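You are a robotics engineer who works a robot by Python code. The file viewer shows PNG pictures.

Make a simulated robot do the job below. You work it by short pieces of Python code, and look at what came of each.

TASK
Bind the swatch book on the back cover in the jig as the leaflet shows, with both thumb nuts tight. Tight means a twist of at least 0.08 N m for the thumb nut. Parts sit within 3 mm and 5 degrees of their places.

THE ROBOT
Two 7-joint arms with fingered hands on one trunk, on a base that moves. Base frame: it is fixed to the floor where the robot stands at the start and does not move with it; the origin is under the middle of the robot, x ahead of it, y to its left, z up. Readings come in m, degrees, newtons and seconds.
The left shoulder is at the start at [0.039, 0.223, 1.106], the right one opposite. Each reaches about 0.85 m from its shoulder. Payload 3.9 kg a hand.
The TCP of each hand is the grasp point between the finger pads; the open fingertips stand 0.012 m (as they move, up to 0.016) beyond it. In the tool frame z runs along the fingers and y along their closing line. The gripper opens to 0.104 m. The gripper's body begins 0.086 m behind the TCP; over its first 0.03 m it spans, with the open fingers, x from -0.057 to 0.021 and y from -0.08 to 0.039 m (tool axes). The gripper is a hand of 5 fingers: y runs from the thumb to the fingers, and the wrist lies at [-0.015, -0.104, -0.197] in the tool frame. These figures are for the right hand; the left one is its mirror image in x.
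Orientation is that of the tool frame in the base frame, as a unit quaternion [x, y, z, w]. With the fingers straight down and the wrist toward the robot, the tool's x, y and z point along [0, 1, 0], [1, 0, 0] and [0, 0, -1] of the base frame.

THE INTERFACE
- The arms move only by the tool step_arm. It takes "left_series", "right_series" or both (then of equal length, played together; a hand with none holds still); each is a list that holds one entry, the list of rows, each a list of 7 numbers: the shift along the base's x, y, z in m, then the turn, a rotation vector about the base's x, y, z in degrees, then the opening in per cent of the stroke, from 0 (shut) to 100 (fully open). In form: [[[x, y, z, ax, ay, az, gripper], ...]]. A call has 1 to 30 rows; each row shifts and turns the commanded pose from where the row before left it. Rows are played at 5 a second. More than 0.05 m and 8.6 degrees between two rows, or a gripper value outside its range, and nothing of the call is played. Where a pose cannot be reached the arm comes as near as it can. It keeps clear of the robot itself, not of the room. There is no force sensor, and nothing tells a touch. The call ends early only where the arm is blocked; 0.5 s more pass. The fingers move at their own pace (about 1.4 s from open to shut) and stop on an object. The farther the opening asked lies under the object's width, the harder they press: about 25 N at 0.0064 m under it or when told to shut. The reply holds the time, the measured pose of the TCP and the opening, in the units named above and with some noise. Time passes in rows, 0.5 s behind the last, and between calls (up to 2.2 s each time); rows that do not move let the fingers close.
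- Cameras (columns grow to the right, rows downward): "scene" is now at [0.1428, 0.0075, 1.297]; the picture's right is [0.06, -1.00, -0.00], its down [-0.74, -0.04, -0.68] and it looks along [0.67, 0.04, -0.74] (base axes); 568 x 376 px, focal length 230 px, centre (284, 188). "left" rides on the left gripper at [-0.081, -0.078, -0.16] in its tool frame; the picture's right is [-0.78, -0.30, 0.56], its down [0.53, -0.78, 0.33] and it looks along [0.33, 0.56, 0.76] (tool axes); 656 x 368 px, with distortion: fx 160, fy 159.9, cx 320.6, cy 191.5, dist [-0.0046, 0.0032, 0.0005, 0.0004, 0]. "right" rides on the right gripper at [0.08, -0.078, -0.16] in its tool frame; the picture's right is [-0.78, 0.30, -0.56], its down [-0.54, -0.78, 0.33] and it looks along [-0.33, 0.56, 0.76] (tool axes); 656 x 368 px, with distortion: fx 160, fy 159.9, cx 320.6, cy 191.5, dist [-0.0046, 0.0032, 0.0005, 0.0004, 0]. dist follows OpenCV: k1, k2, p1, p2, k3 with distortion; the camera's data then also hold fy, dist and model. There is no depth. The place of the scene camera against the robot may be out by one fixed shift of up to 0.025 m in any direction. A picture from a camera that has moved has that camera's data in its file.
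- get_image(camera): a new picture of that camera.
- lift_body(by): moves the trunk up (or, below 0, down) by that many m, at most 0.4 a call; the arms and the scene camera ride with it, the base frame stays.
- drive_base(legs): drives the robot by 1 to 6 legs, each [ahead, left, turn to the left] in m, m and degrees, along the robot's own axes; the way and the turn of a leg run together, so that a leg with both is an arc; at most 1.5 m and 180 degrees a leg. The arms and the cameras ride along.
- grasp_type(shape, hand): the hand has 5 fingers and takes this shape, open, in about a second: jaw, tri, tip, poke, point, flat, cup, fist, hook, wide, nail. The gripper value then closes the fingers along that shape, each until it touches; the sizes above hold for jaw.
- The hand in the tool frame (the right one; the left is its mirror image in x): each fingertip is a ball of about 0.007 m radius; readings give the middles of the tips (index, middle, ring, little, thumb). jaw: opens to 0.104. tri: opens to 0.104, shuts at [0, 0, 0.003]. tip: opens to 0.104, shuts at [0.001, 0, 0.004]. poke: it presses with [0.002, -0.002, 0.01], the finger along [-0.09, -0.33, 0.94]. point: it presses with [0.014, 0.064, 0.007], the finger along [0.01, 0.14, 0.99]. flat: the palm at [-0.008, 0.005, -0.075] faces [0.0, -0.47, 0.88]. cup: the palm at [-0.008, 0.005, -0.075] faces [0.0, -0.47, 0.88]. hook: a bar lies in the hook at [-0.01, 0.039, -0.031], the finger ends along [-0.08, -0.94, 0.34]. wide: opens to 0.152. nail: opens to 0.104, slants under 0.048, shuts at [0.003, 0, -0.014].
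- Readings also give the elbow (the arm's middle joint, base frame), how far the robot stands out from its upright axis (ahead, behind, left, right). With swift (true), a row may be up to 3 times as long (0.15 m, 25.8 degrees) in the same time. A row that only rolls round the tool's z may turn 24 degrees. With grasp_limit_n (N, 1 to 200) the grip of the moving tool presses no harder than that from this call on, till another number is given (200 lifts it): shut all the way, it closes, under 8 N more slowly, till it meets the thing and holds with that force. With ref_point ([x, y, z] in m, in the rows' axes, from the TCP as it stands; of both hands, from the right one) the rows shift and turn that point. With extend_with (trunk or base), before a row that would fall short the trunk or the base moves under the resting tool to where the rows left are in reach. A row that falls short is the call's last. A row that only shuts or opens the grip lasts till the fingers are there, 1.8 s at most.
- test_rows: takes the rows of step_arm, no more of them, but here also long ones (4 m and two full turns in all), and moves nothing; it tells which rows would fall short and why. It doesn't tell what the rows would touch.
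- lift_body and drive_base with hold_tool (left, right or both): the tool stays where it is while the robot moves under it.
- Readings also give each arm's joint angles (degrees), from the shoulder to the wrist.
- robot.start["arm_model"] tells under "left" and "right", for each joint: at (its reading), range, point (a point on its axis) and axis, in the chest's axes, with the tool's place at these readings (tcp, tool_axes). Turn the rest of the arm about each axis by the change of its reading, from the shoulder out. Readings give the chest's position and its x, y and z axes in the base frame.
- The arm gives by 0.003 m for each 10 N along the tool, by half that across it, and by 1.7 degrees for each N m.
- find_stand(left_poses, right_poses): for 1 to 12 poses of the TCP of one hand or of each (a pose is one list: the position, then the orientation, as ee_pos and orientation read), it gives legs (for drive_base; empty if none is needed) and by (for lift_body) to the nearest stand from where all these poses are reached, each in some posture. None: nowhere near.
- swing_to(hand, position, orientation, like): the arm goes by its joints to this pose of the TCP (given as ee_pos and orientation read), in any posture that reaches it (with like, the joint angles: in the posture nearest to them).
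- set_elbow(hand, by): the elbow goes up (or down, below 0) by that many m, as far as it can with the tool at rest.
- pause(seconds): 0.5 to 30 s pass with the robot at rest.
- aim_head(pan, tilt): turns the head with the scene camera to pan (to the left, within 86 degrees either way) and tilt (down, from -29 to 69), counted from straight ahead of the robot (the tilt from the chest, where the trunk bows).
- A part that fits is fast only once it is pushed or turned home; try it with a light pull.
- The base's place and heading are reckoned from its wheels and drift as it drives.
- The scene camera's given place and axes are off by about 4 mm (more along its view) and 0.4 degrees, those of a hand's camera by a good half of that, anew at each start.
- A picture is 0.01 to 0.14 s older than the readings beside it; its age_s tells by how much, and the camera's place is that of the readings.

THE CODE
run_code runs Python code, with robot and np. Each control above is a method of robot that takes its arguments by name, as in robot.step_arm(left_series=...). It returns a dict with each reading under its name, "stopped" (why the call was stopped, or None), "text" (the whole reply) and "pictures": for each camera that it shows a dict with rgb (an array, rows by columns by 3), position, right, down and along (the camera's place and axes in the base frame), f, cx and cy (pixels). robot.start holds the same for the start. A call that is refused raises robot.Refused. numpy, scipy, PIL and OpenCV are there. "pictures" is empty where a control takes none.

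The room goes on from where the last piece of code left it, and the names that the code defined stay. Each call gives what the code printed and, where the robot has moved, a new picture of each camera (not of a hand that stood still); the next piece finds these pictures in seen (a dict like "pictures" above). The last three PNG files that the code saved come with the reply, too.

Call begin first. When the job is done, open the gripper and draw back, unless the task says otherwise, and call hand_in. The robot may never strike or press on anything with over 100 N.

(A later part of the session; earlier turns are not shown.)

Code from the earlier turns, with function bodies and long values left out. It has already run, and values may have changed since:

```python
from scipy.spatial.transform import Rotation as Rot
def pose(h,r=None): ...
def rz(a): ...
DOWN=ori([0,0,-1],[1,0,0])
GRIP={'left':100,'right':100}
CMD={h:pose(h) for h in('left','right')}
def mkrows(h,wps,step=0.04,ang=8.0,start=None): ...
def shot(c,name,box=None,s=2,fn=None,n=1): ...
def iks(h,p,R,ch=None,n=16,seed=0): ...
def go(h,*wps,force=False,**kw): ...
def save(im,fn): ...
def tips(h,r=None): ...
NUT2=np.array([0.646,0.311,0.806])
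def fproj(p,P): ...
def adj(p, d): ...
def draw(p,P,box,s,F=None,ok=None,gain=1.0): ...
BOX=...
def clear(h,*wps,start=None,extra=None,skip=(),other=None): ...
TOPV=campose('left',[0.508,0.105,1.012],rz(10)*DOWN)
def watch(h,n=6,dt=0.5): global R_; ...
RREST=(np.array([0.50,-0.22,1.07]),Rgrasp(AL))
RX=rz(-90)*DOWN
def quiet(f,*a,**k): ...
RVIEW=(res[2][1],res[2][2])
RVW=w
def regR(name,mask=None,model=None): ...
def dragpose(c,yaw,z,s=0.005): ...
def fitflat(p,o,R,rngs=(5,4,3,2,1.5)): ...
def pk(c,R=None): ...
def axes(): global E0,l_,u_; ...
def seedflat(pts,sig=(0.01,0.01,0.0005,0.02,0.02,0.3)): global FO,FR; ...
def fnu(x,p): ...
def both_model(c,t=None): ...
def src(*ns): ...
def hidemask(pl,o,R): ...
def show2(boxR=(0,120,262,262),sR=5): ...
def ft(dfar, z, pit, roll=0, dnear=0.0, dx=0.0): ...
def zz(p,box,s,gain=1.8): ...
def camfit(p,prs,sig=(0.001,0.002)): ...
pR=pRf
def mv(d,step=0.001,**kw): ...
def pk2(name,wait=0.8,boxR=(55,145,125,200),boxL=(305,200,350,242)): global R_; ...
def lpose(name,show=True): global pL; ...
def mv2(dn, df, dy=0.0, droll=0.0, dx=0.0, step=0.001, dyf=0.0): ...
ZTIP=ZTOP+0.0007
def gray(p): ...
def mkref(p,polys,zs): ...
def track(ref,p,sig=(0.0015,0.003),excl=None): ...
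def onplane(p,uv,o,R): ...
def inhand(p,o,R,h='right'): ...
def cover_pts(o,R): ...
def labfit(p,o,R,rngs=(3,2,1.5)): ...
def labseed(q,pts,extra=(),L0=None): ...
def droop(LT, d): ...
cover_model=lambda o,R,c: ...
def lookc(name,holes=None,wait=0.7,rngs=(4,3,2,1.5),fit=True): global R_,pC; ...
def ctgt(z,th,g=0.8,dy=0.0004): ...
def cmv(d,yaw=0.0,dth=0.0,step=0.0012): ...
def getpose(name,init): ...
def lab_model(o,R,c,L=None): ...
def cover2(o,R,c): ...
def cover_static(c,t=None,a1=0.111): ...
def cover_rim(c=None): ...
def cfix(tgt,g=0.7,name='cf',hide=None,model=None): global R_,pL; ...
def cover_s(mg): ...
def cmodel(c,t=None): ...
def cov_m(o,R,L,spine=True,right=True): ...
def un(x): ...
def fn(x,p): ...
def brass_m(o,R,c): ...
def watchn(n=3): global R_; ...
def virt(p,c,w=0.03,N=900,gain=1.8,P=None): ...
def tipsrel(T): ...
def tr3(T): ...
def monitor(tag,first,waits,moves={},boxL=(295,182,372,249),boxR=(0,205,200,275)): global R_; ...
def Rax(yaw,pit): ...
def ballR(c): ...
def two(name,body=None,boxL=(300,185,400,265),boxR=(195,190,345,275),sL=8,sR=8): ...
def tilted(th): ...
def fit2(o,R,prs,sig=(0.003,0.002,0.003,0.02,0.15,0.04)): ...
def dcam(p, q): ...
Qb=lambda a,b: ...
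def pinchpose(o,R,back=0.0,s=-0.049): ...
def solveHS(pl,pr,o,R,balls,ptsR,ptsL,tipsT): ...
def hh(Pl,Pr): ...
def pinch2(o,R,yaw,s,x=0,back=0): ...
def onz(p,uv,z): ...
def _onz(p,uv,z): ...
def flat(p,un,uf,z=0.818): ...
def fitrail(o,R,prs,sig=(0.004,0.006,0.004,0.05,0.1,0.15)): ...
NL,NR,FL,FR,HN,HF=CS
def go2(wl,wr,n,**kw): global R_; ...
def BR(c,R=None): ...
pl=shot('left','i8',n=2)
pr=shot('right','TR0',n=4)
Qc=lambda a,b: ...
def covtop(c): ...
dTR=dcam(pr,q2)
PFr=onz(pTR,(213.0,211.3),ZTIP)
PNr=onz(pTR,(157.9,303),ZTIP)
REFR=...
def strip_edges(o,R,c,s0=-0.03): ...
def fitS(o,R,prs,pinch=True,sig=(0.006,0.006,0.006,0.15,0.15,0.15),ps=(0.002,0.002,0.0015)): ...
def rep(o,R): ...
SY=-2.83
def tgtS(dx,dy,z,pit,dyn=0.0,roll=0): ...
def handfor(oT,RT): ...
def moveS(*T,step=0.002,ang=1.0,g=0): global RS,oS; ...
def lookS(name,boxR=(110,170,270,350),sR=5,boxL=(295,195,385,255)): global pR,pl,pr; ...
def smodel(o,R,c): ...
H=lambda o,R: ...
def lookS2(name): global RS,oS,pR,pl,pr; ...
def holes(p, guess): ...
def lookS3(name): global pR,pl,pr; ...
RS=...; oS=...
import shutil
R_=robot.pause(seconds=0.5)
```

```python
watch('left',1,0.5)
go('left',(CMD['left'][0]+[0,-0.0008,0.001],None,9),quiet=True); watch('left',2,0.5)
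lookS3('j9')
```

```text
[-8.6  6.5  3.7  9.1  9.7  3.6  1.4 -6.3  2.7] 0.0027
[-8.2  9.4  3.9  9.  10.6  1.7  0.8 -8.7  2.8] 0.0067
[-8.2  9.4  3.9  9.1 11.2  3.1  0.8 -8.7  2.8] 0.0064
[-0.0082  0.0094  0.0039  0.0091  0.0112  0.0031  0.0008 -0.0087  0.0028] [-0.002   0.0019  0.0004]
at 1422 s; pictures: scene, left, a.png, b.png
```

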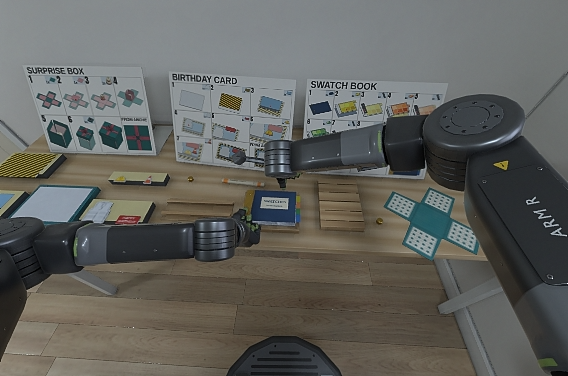

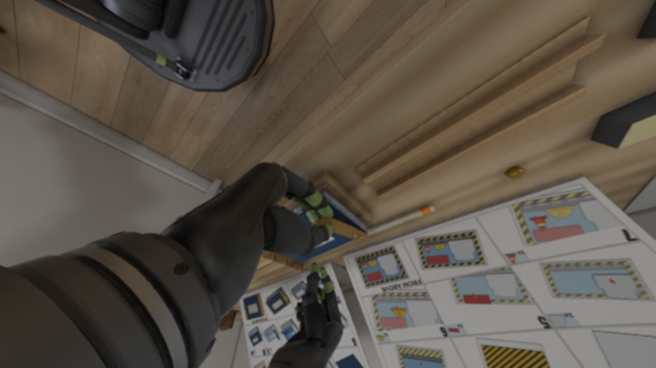

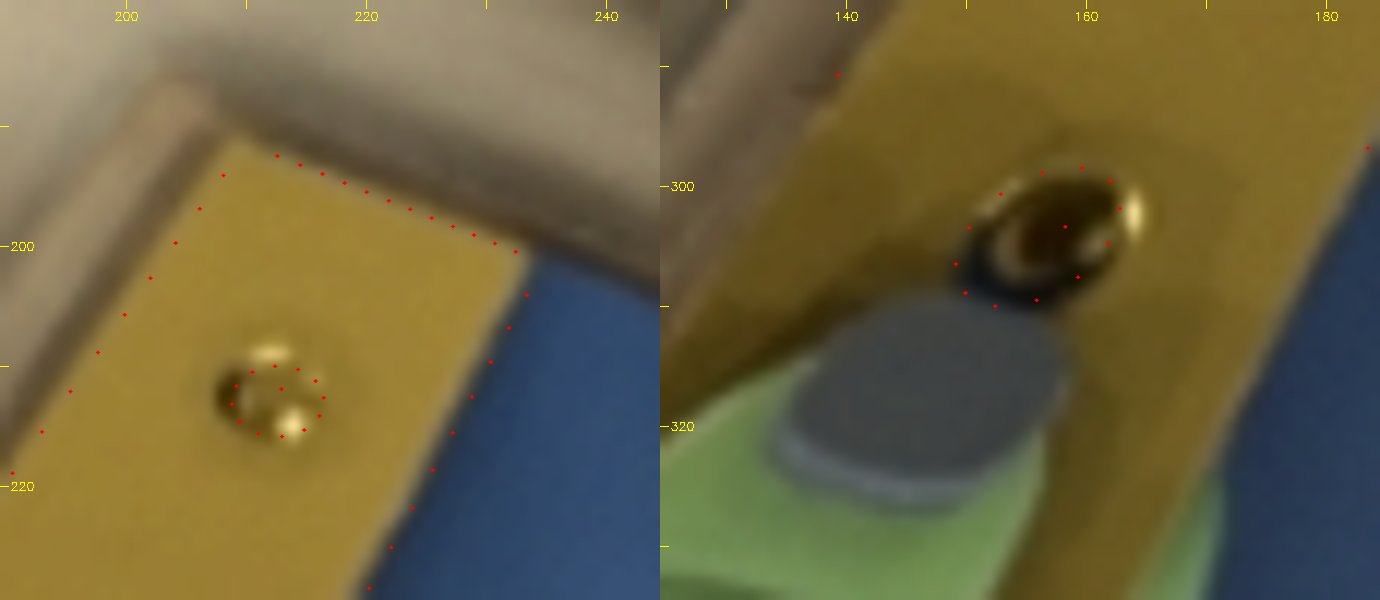

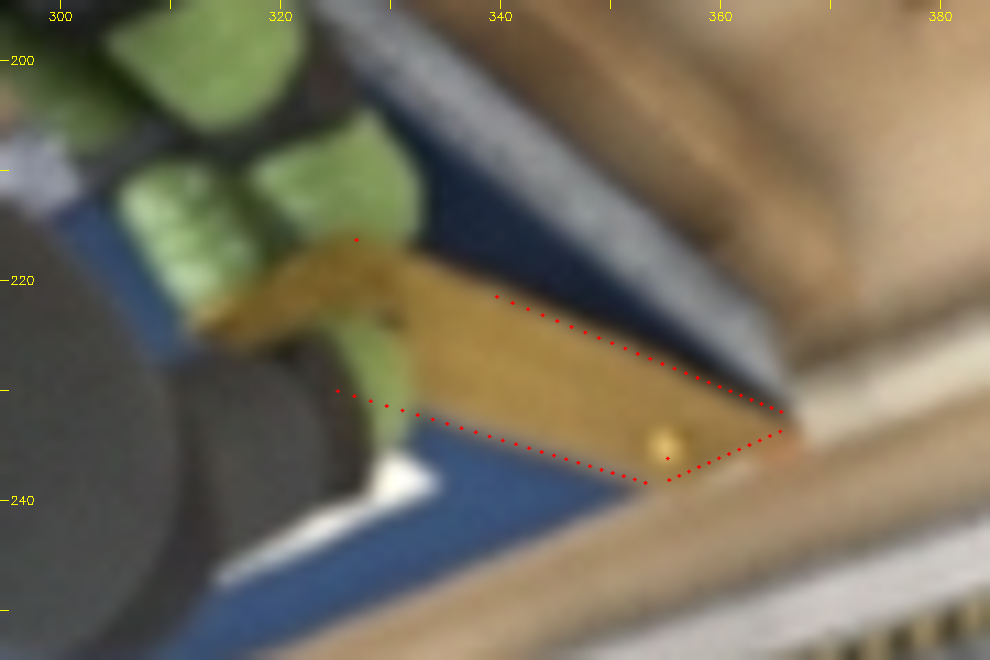

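```python
print(tips('left')[[0,1,4]].round(4), (onz(pR,(156.8,303.8),0.862)-PNr).round(4))
uS=np.array([np.cos(np.radians(SY)),np.sin(np.radians(SY)),0])
def slide(back,down,left=0.0,step=0.001):
    go('left',(CMD['left'][0]-uS*back/1000+[0,left/1000,-down/1000],None,GRIP['left']),step=step,quiet=True)
def lookS4(name):
    global pl,pr,pR,R_
    R_=robot.pause(seconds=0.5)
    pl=shot('left',name); pr=shot('right',name+'r',n=2); pR=quiet(track,REFR,adj(pr,dTR))
    zb=tips('left')[:2,2].mean(); zn=0.8427+(zb+0.007-0.8412)*0.86
    P=np.vstack([PFr,PNr,[PNr+[0.003*np.cos(t),0.003*np.sin(t),max(zn,0.8427)-ZTIP] for t in np.linspace(0,6.28,13)[:-1]]])
    A=draw(pR,P,(190,180,245,230),10,gain=1.5); B=draw(pR,P,(115,285,195,335),10,gain=1.5); save(np.hstack([A,B]),'a.png')
    save(draw(pl,np.vstack([PFr,PNr]),(295,190,385,250),11,gain=1.7),'b.png')
    print(tips('left')[[0,1,4]].round(4).ravel(),(pose('left')[0]-CMD['left'][0]).round(4),'zn',round(zn,4))
slide(3.5,4.0); lookS4('k0')
```

```text
[[0.4647 0.101  0.8554]
 [0.4619 0.0838 0.8554]
 [0.4682 0.0932 0.8738]] [ 0.0017 -0.0002  0.0111]
[0.4615 0.1024 0.8516 0.4584 0.0856 0.8527 0.465  0.0947 0.87  ] [-0.0016  0.0032  0.0006] zn 0.8581
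at 1424 s; pictures: scene, left, a.png, b.png
```

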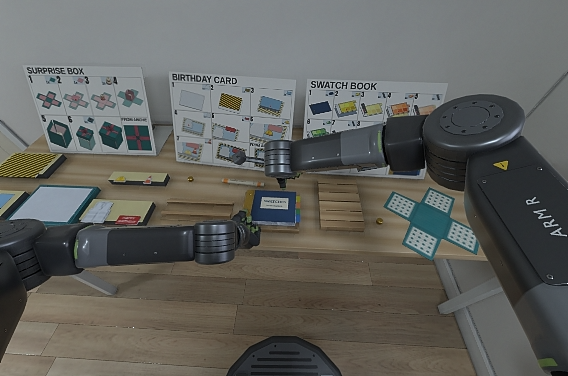

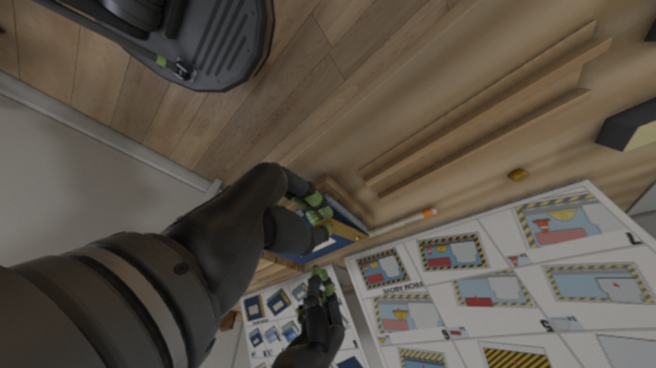

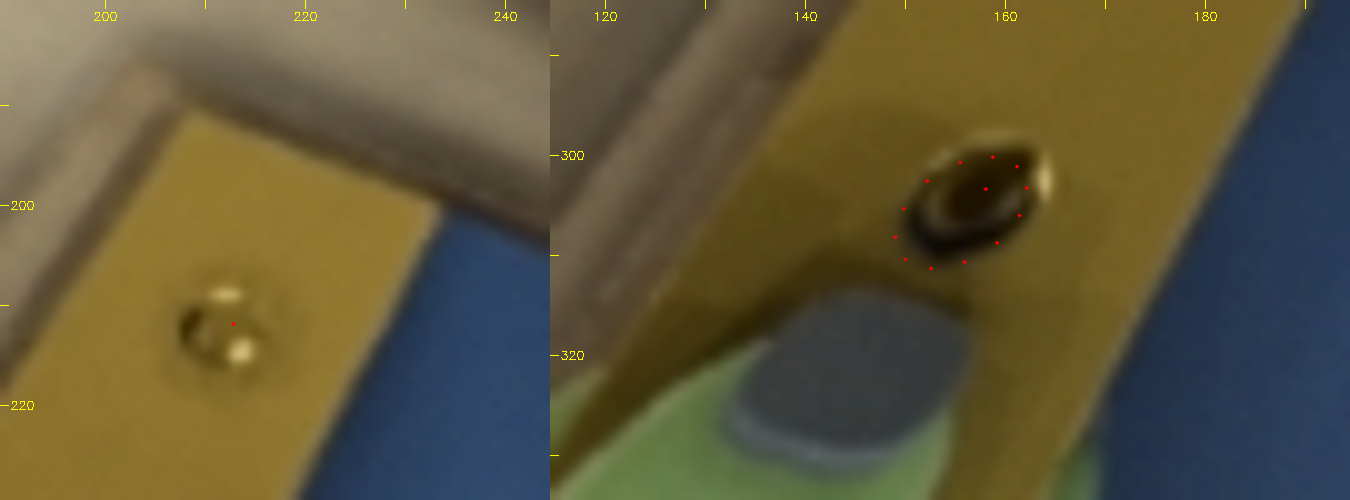

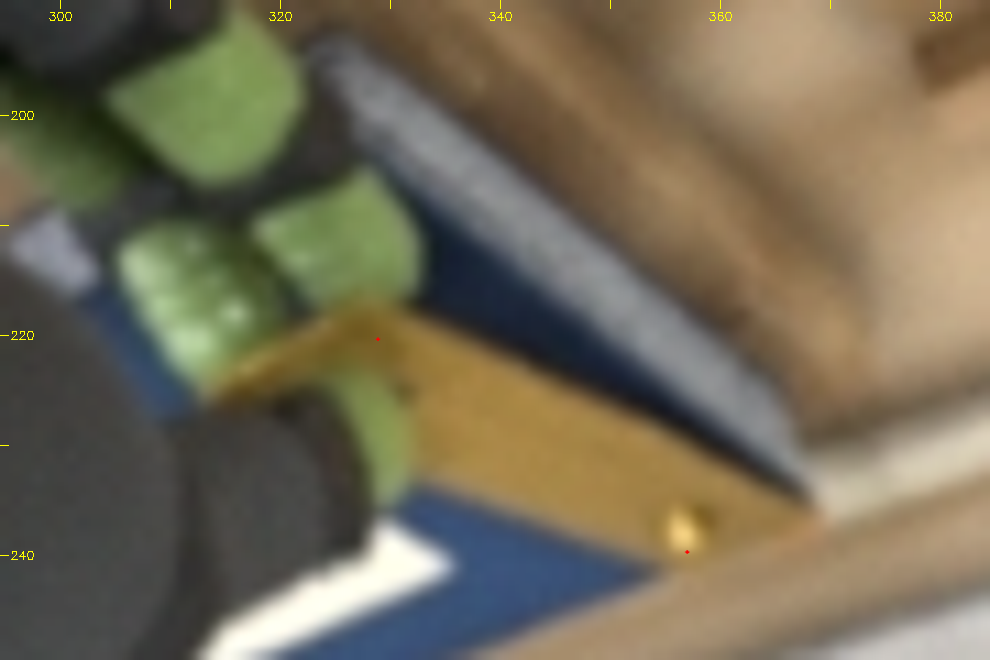

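```python
slide(3.5,2.2,-0.4); lookS4('k1')
```

```text
[0.4587 0.1017 0.8495 0.456  0.0847 0.8503 0.4622 0.0938 0.8691] [-0.001   0.0027  0.0007] zn 0.8562
at 1426 s; pictures: scene, a.png, b.png
```

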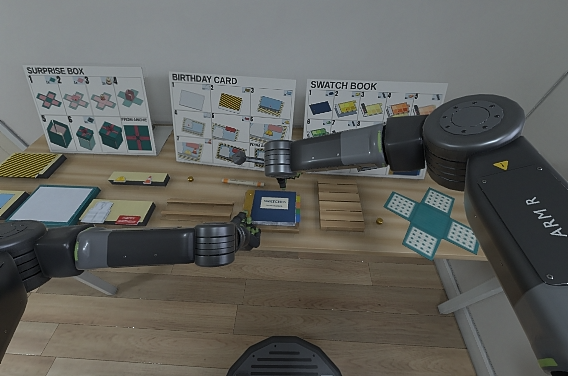

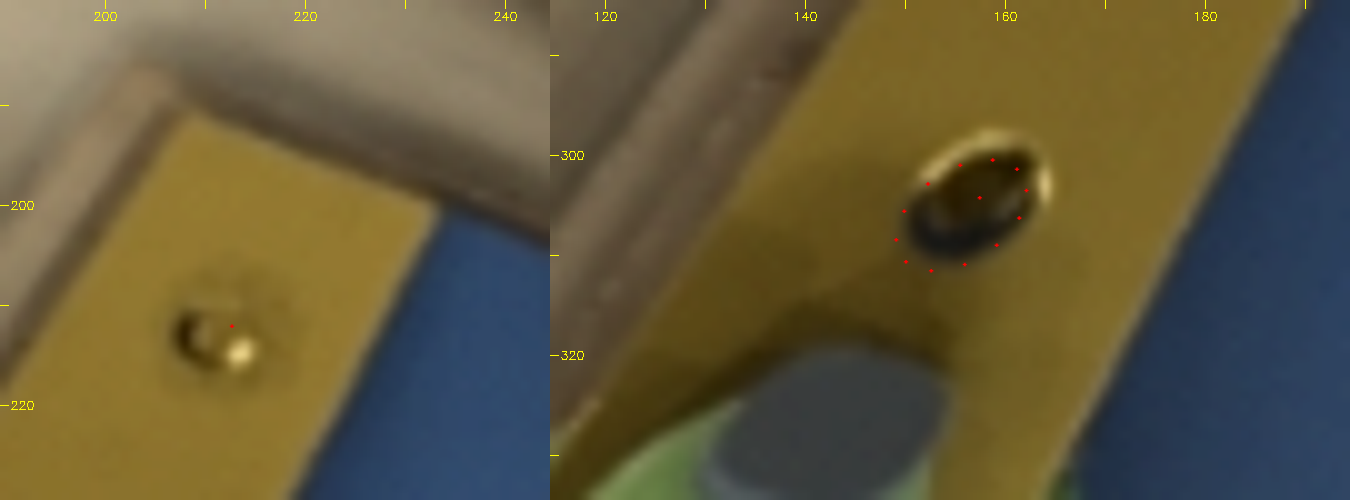

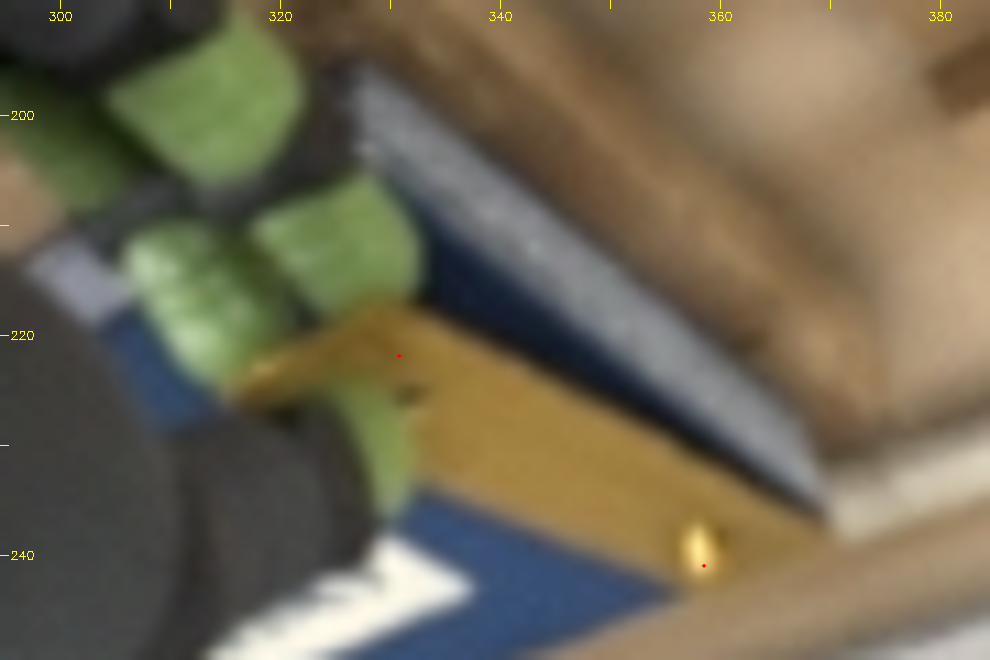

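```python
slide(3.5,1.0,0.5); lookS4('k2')
```

```text
[0.4559 0.1015 0.8479 0.4532 0.0843 0.8489 0.4588 0.0935 0.8667] [-0.0004  0.0016  0.0003] zn 0.8549
at 1428 s; pictures: scene, a.png, b.png
```

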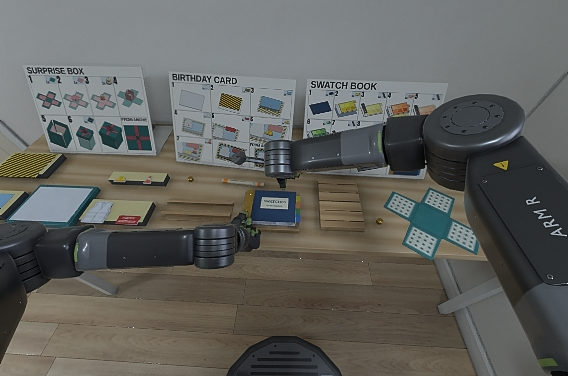

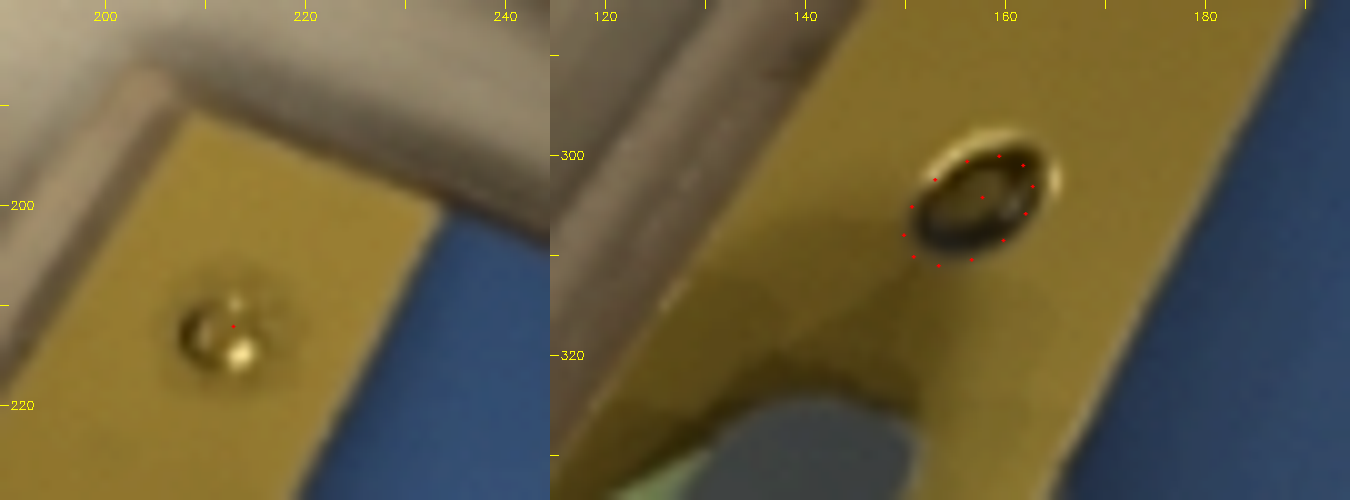

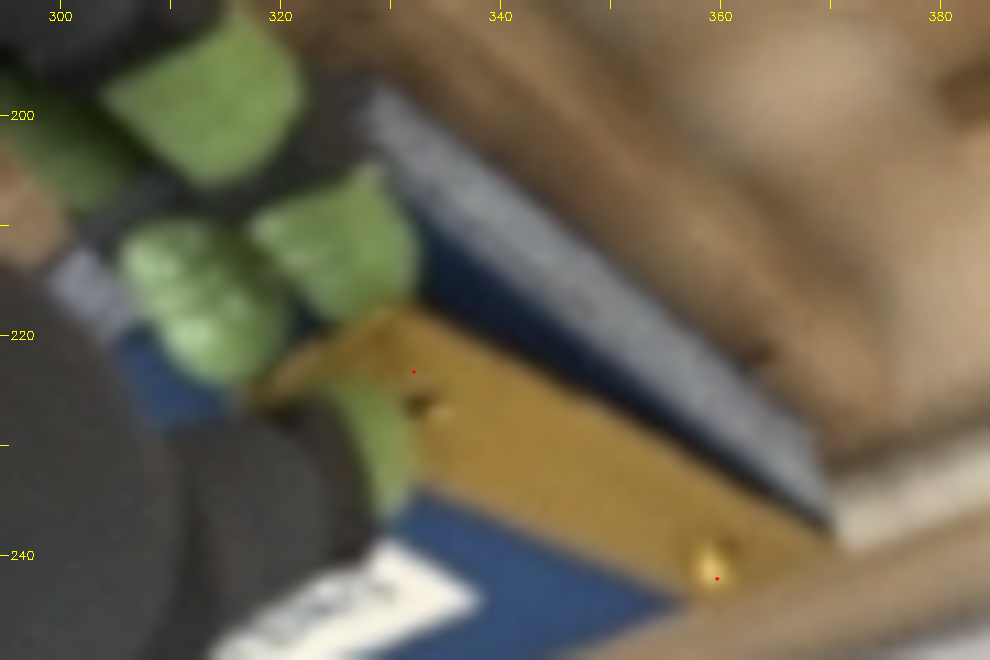

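```python
slide(3.5,1.0,0.6,step=0.0008); lookS4('k3')
```

```text
[0.4517 0.1032 0.8476 0.4506 0.0849 0.8486 0.4574 0.0953 0.8682] [0.0004 0.0015 0.0008] zn 0.8547
at 1430 s; pictures: scene, left, a.png, b.png
```

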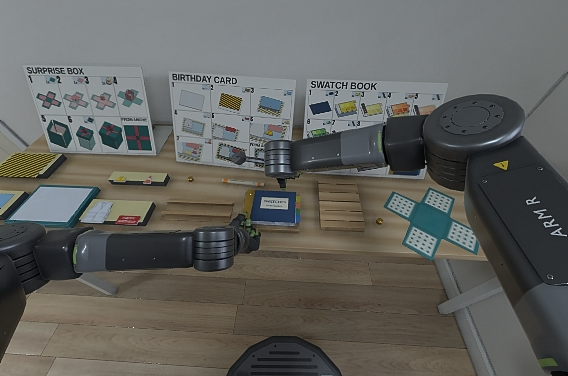

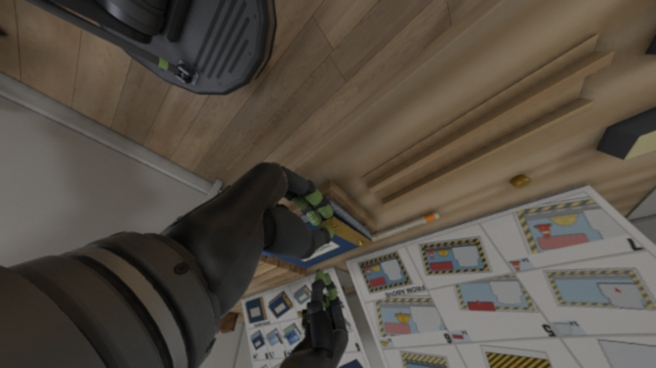

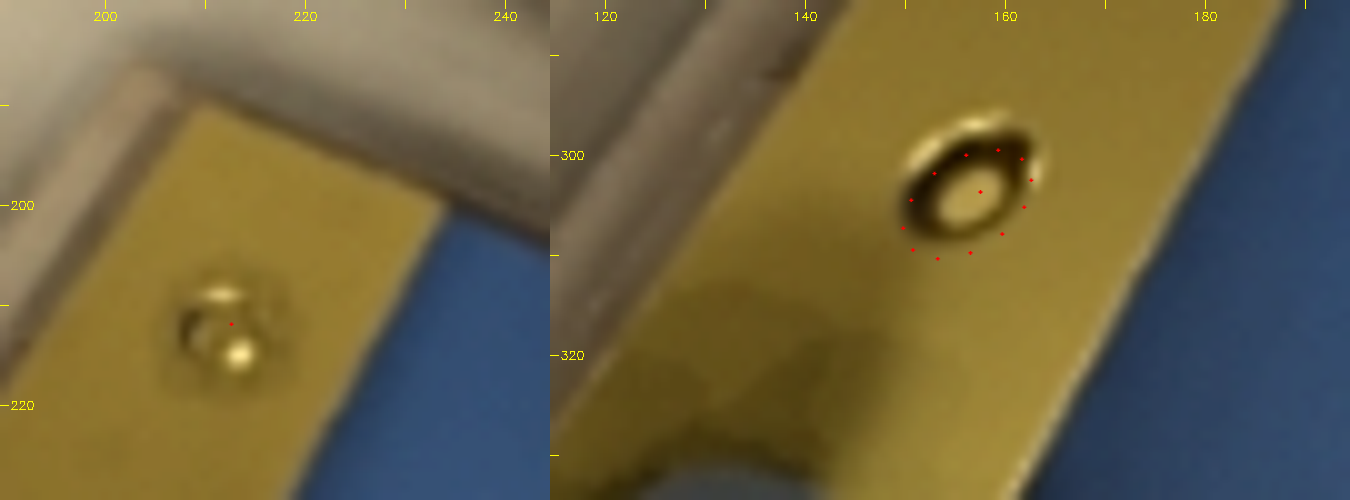

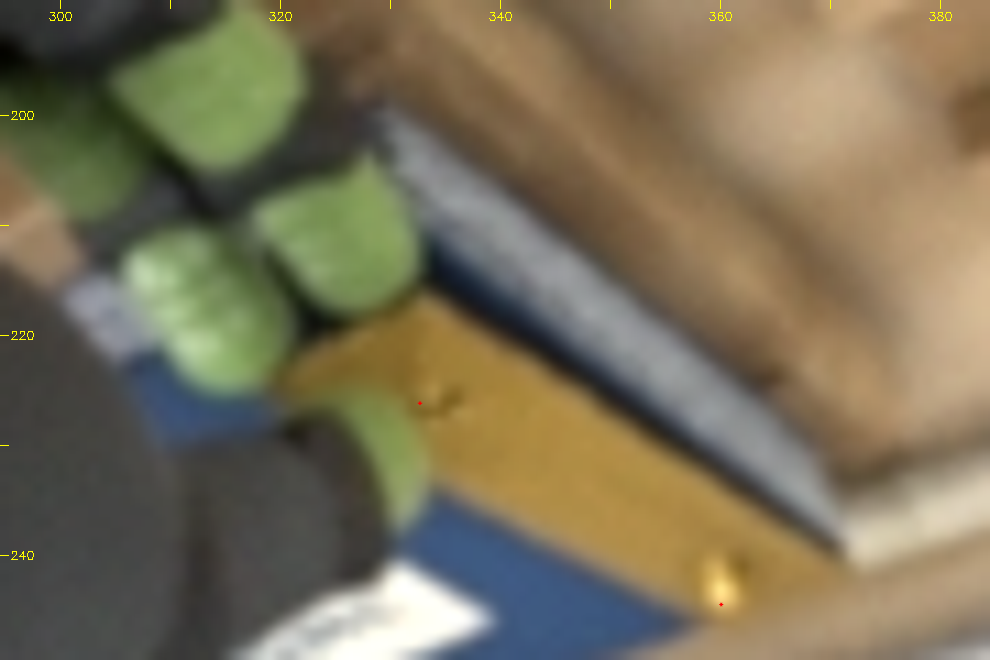

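```python
slide(5,1.5,-0.2,step=0.0008); slide(8,0,0,step=0.002); lookS4('k4')
save(zz(pr,(100,175,270,368),5,1.4),'c.png')
```

```text
[0.4392 0.1052 0.8429 0.436  0.0874 0.8441 0.4433 0.0978 0.8669] [-0.0002  0.0037 -0.0002] zn 0.8507
at 1434 s; pictures: scene, left, a.png, b.png, c.png
```

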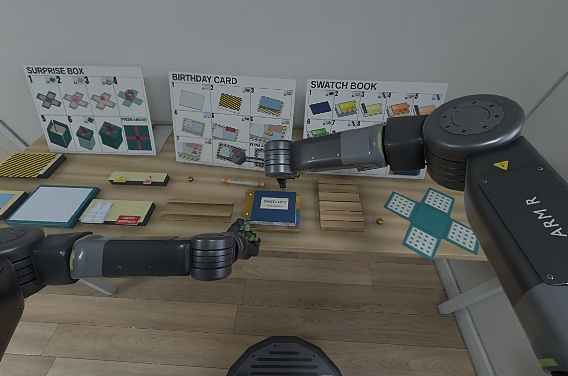

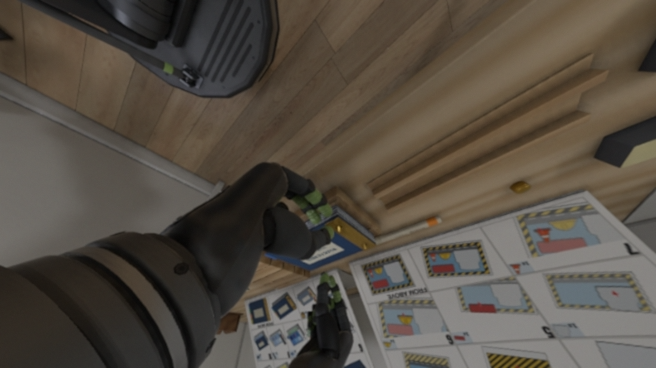

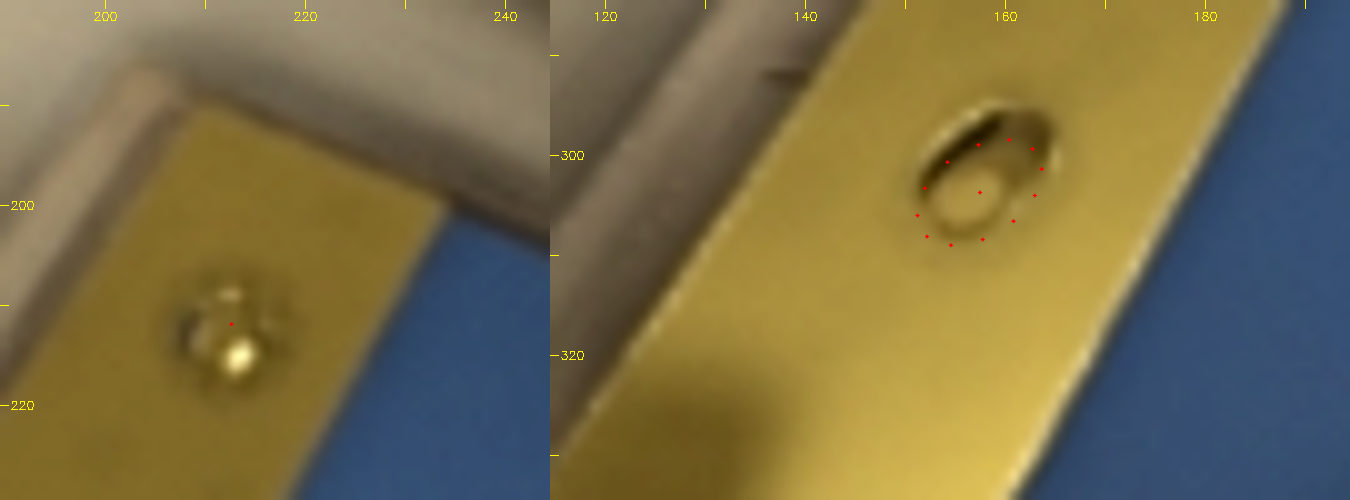

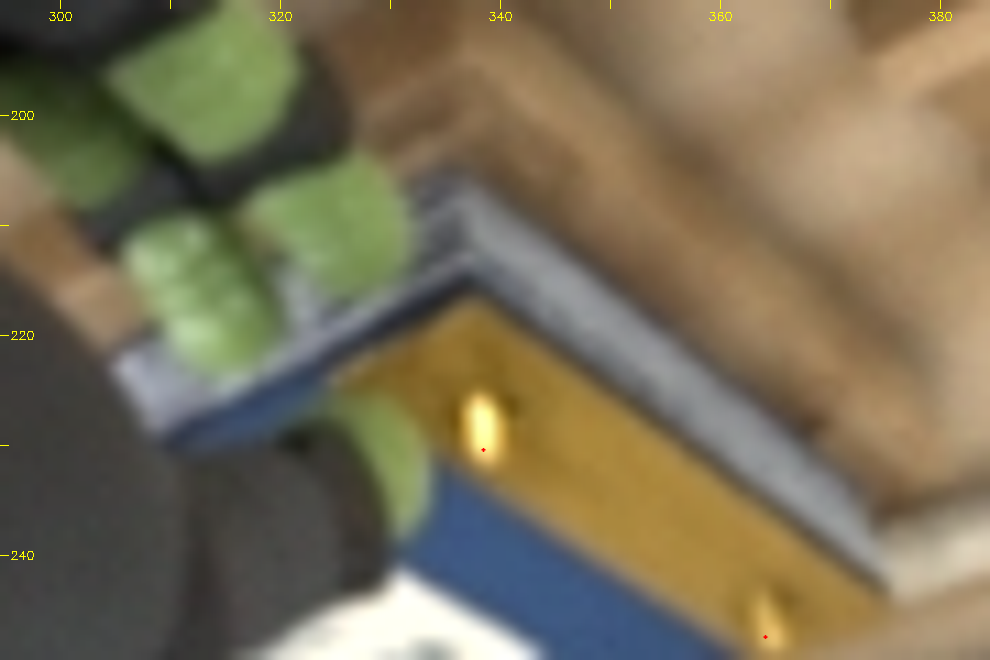

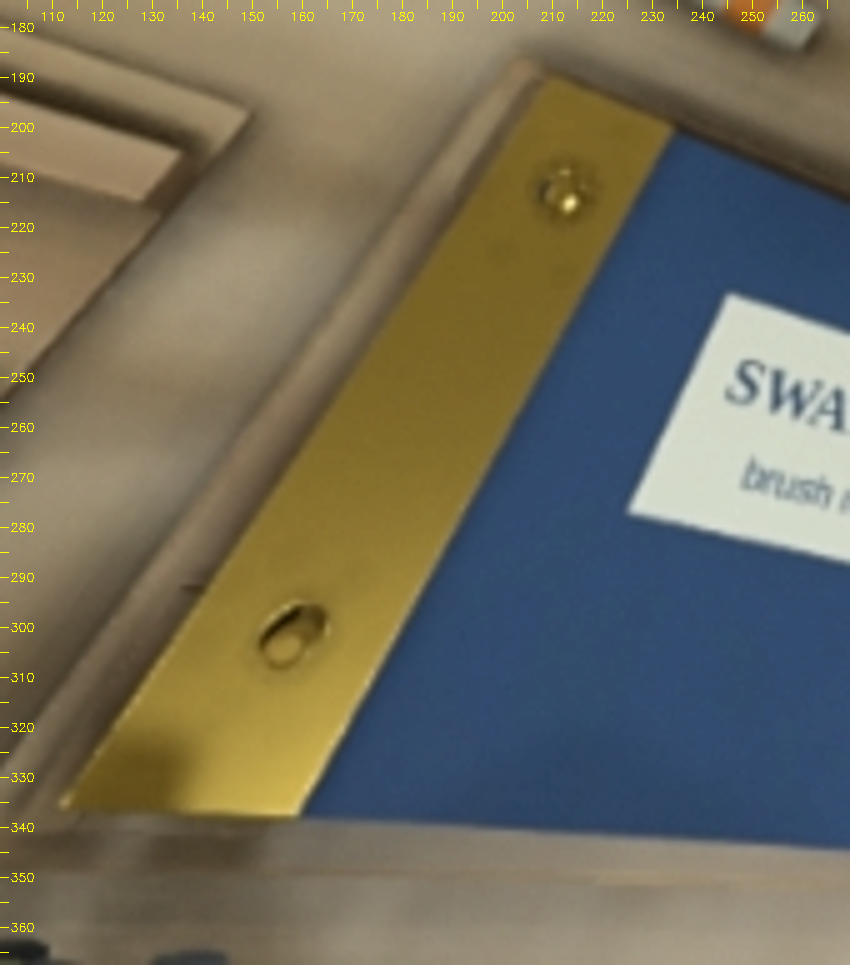

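```python
go('left',(CMD['left'][0]+[-0.015,0.0,0.01],None,9,0.008),((0.42,0.16,0.90),None,9,0.02))
print(RX.as_matrix().round(2)); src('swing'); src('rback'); print(RREST[0],RREST[1].as_matrix().round(2),RVW, RVIEW, TOPV[0],TOPV[1].as_matrix().round(2))
print(R_['left_joint angles'],R_['right_joint angles'], NUT2)
iks('left',(0.55,0.31,0.92),DOWN); print(); iks('left',(0.644,0.31,0.8127),DOWN)
```

```text
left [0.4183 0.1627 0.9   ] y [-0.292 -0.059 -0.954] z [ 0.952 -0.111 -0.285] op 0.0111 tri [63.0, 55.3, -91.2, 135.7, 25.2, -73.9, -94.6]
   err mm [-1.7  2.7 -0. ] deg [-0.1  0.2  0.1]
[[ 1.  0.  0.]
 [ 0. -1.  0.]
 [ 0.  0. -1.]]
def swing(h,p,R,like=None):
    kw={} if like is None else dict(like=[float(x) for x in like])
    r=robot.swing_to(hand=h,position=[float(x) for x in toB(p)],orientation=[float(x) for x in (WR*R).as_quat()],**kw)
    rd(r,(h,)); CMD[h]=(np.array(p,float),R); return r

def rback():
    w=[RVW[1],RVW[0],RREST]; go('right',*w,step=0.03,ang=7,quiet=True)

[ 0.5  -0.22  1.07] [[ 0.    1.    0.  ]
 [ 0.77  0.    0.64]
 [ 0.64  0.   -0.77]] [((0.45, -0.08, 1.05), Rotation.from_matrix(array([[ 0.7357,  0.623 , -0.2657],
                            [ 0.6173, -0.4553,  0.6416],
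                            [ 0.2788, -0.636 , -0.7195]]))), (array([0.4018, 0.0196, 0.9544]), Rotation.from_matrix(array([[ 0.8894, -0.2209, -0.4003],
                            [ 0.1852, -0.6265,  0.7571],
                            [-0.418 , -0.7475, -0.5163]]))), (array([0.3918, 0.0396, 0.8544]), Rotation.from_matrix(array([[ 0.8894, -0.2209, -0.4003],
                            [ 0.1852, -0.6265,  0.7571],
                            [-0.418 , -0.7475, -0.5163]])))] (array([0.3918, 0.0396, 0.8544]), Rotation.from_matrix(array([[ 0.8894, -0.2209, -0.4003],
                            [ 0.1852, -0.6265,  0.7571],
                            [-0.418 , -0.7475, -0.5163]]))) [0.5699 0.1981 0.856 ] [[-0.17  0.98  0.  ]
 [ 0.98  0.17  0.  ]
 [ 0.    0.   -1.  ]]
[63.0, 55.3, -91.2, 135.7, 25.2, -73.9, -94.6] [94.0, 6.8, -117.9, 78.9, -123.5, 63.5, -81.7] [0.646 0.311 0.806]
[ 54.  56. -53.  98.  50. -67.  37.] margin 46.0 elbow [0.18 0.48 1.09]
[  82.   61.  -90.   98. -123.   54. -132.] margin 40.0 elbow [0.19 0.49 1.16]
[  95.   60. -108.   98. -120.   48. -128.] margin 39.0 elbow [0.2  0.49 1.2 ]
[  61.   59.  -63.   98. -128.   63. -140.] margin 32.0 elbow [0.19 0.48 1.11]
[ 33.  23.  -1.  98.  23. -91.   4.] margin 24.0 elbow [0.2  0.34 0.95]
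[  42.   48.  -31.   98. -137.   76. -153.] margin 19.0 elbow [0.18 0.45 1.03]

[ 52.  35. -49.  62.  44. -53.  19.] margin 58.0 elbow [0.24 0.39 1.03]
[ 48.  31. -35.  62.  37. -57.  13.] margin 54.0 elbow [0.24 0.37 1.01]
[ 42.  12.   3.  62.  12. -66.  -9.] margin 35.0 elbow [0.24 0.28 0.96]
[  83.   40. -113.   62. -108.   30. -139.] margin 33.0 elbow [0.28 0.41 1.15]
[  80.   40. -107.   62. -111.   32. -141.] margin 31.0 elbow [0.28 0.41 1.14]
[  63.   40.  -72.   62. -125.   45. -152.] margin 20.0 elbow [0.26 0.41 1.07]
at 1435 s; pictures: scene, left
```

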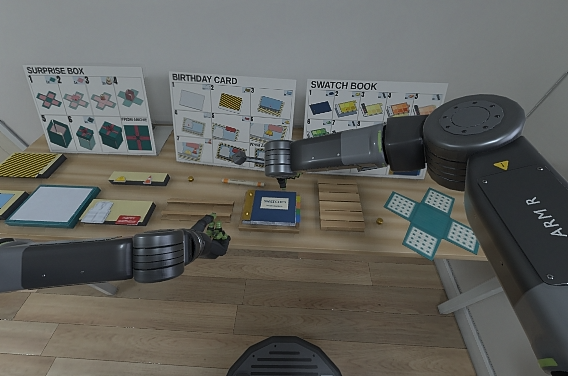

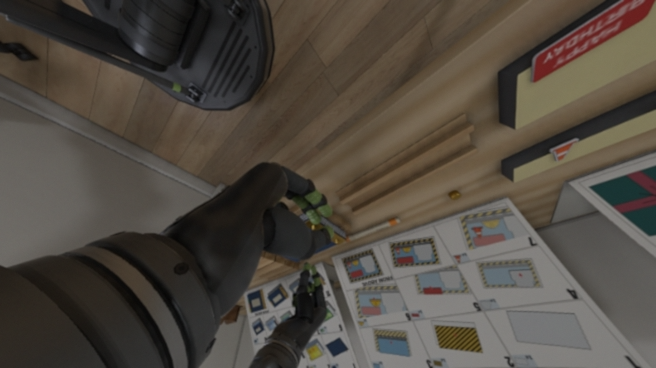

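```python
from scipy.spatial.transform import Slerp
Rm=Slerp([0,1],Rot.concatenate([CMD['left'][1],rz(-75)*DOWN]))(0.5)
W=[((0.46,0.25,0.93),Rm,33),((0.53,0.30,0.92),rz(-75)*DOWN,33),((0.58,0.31,0.90),DOWN,33),((0.62,0.31,0.86),DOWN,33)]
clear('left',*W,other=pose('right'))
rows,_,_=mkrows('left',W,0.15,25); print(len(rows),robot.test_rows(left_series=[rows])['text'].split('\n')[0])
```

```text
clear {}
10 every row is in reach
at 1435 s; pictures: scene
```

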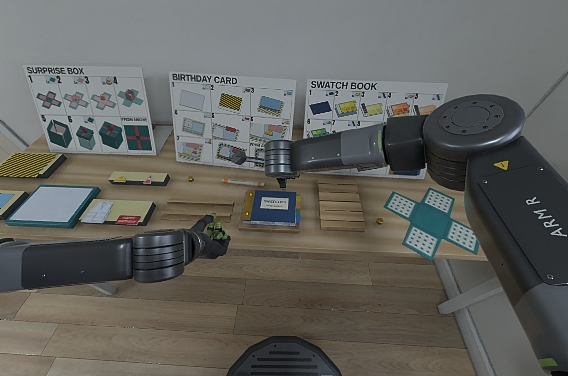

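```python
go('left',*W,step=0.03,ang=7,grasp_limit_n=8); R_=robot.pause(seconds=0.6)
pl=shot('left','n0',n=3); u=fproj(pl,[[0.645,0.3105,0.806]])[0]; print(u); x0,y0=u.round().astype(int)
save(draw(pl,[[0.645,0.3105,0.811],[0.645,0.3105,0.801]],(x0-35,y0-30,x0+35,y0+30),14,gain=1.5),'a.png'); print(BOX['block'])
```

```text
left [0.6171 0.3116 0.8596] y [ 1.    -0.004  0.007] z [ 0.007 -0.    -1.   ] op 0.036 tri [67.3, 48.6, -75.2, 76.6, 54.6, -50.4, 35.5]
   err mm [-2.9  1.6 -0.4] deg [-0.  -0.4 -0.2]
[336.0547 212.8382]
([0.44, 0.39, 0.8], [0.68, 0.62, 0.83])
at 1443 s; pictures: scene, left, a.png
```

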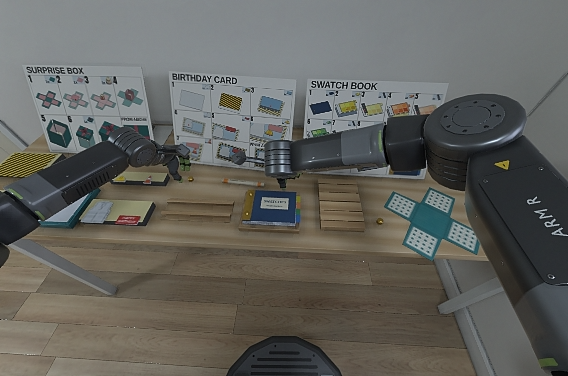

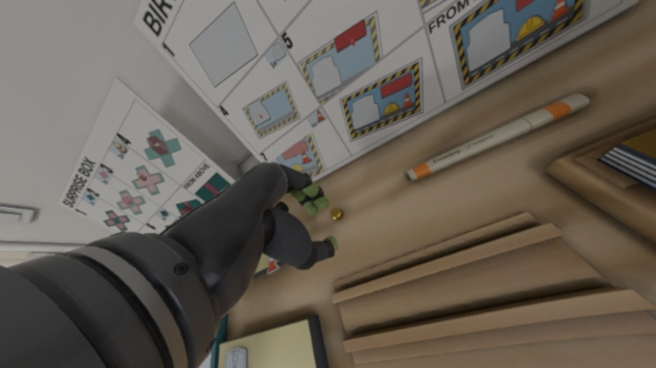

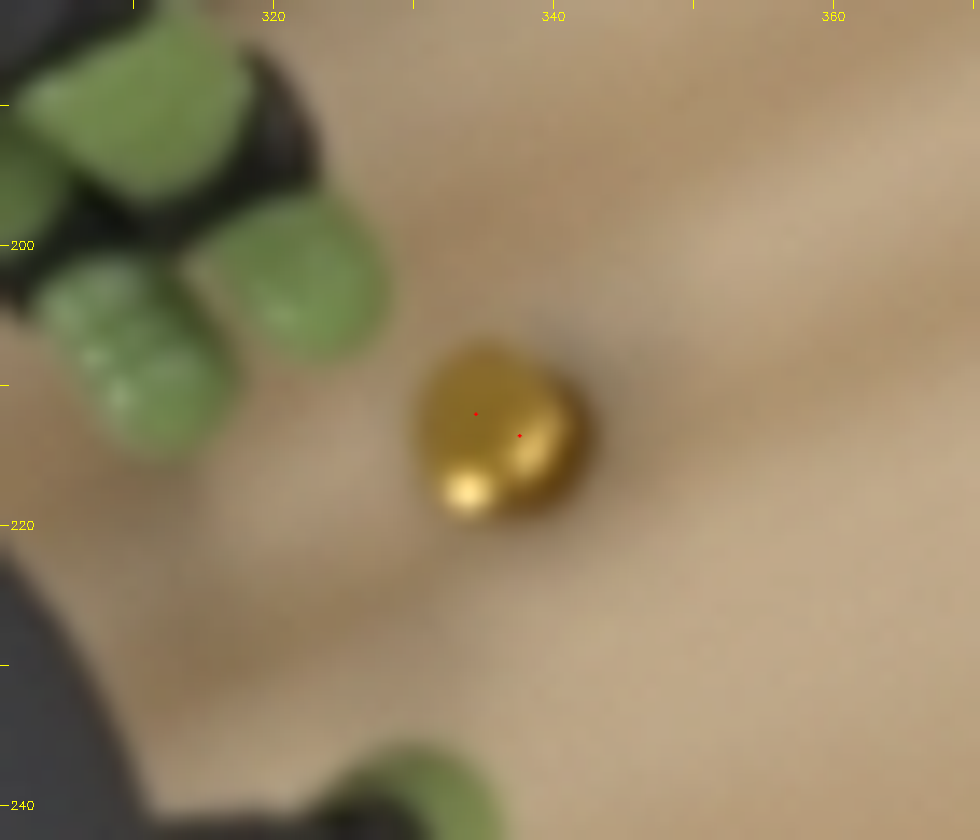

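```python
N2=onz(pl,(336.7,213.1),0.806); print(N2)
eL=pose('left')[0]-CMD['left'][0]
go('left',((N2[0]-eL[0],N2[1]-eL[1],0.845),DOWN,33,0.01),((N2[0]-eL[0],N2[1]-eL[1],0.826),DOWN,33,0.005)); R_=robot.pause(seconds=0.6)
def nutpts(c,R=None,r=0.009,h=0.010):
    R=R or Rot.identity(); t=np.linspace(0,2*np.pi,17)[:-1]; C=np.stack([r*np.cos(t),r*np.sin(t),0*t],1)
    return np.vstack([c+R.apply(C+[0,0,h/2]),c+R.apply(C-[0,0,h/2])])
pl=shot('left','n1',n=3); save(draw(pl,np.vstack([nutpts(N2),tips('left')[[0,1,4]]]),(295,190,365,255),14,gain=1.5),'a.png'); print(tips('left')[[0,1,4]]-N2)
```

```text
[0.6441 0.3097 0.806 ]
left [0.6453 0.311  0.8252] y [ 1.    -0.004  0.007] z [ 0.007 -0.    -1.   ] op 0.036 tri [66.4, 42.1, -76.7, 64.6, 56.3, -44.7, 31.0]
   err mm [-1.4  2.8 -0.8] deg [-0.  -0.4 -0.2]
[[ 0.0256 -0.0069  0.0159]
 [ 0.0258  0.0103  0.017 ]
 [-0.0239  0.002   0.0159]]
at 1446 s; pictures: scene, left, a.png
```

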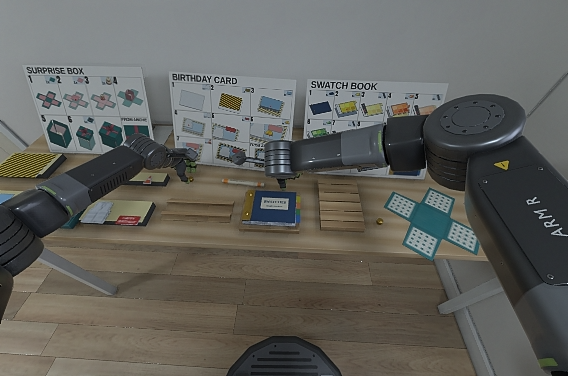

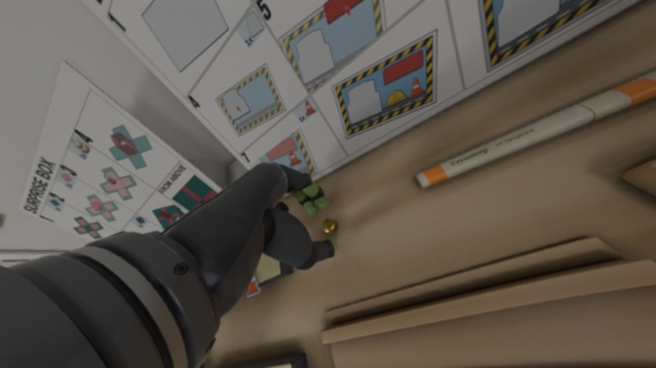

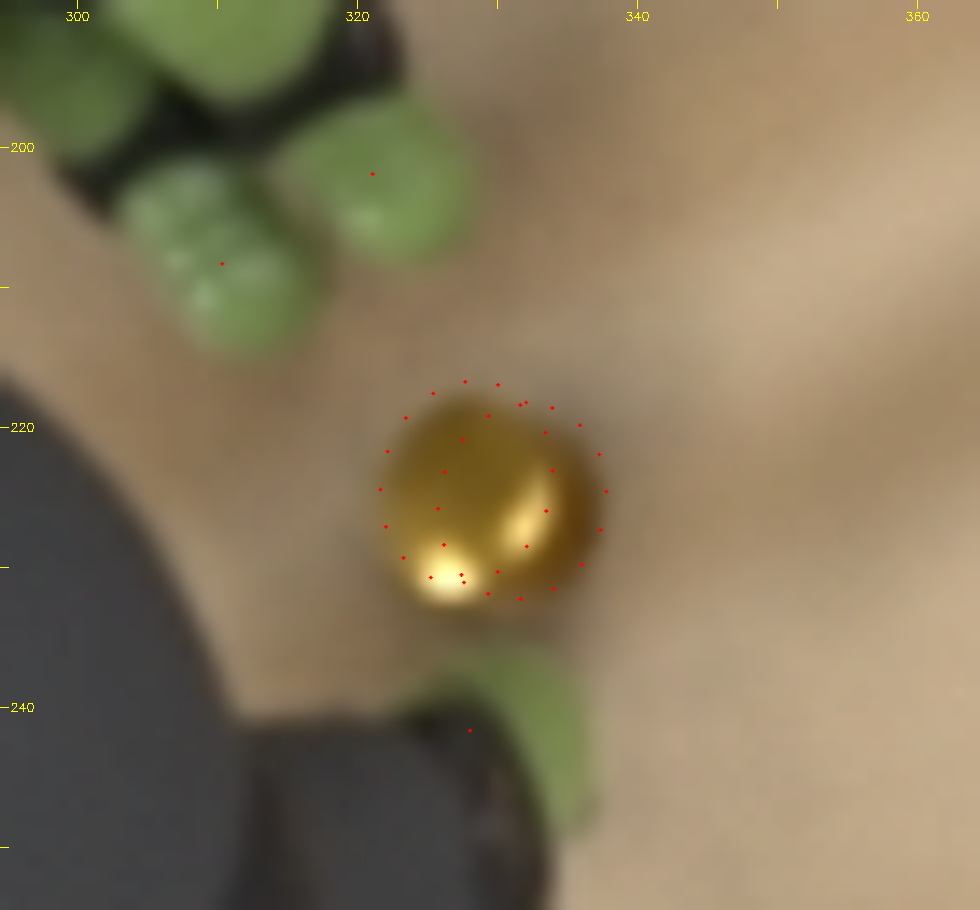

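```python
c0=CMD['left'][0]+[-0.0005,-0.001,0]
go('left',((c0[0],c0[1],0.8165),DOWN,33,0.004),((c0[0],c0[1],0.8127),DOWN,33,0.0015)); print(tips('left')[[0,1,4]].round(4))
go('left',(None,None,0),grasp_limit_n=8); watch('left',3,0.5)
pl=shot('left','n2',n=2); save(draw(pl,np.vstack([nutpts(N2),tips('left')[[0,1,4]]]),(295,190,365,255),14,gain=1.5),'a.png')
go('left',(CMD['left'][0]+[0,0,0.012],None,0,0.004)); watch('left',3,0.5)
pl=shot('left','n3',n=2); save(zz(pl,(295,190,365,255),14,1.5),'b.png')
```

```text
left [0.6442 0.3096 0.8118] y [ 1.    -0.004  0.007] z [ 0.007 -0.    -1.   ] op 0.036 tri [65.3, 41.0, -76.7, 62.8, 55.8, -43.3, 30.8]
   err mm [-2.   2.3 -0.9] deg [-0.  -0.4 -0.2]
[[0.6685 0.3014 0.8084]
 [0.6687 0.3186 0.8095]
 [0.6191 0.3103 0.8084]]
left [0.6464 0.3086 0.8113] y [ 1.    -0.004  0.007] z [ 0.007 -0.    -1.   ] op 0.011 tri [65.3, 41.0, -76.7, 62.7, 55.9, -43.3, 30.7]
   err mm [ 0.3  1.4 -1.4] deg [-0.  -0.4 -0.2]
[ -8.1   7.5   2.7   9.1  12.9   3.9   0.6 -14.1   2.3] 0.0097
[ -8.1   7.5   2.7   9.2  12.5   4.2   0.6 -14.1   2.3] 0.0096
[ -8.1   7.5   2.7   9.5  12.6   3.5   0.6 -14.1   2.3] 0.0097
left [0.6441 0.3095 0.8233] y [ 1.    -0.004  0.007] z [ 0.007 -0.    -1.   ] op 0.0097 tri [66.0, 41.9, -76.3, 64.6, 55.8, -44.8, 31.2]
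   err mm [-2.1  2.2 -1.4] deg [-0.  -0.4 -0.2]
[ -8.3   7.    2.9   8.1  12.6   3.4   0.6 -14.1   2.3] 0.0095
[ -9.3   7.5   3.5   9.1  13.3   4.3   0.6 -14.1   2.3] 0.0088
[ -9.3   7.5   3.5   9.2  12.3   4.1   0.6 -14.1   2.3] 0.0096
at 1453 s; pictures: scene, left, a.png, b.png
```

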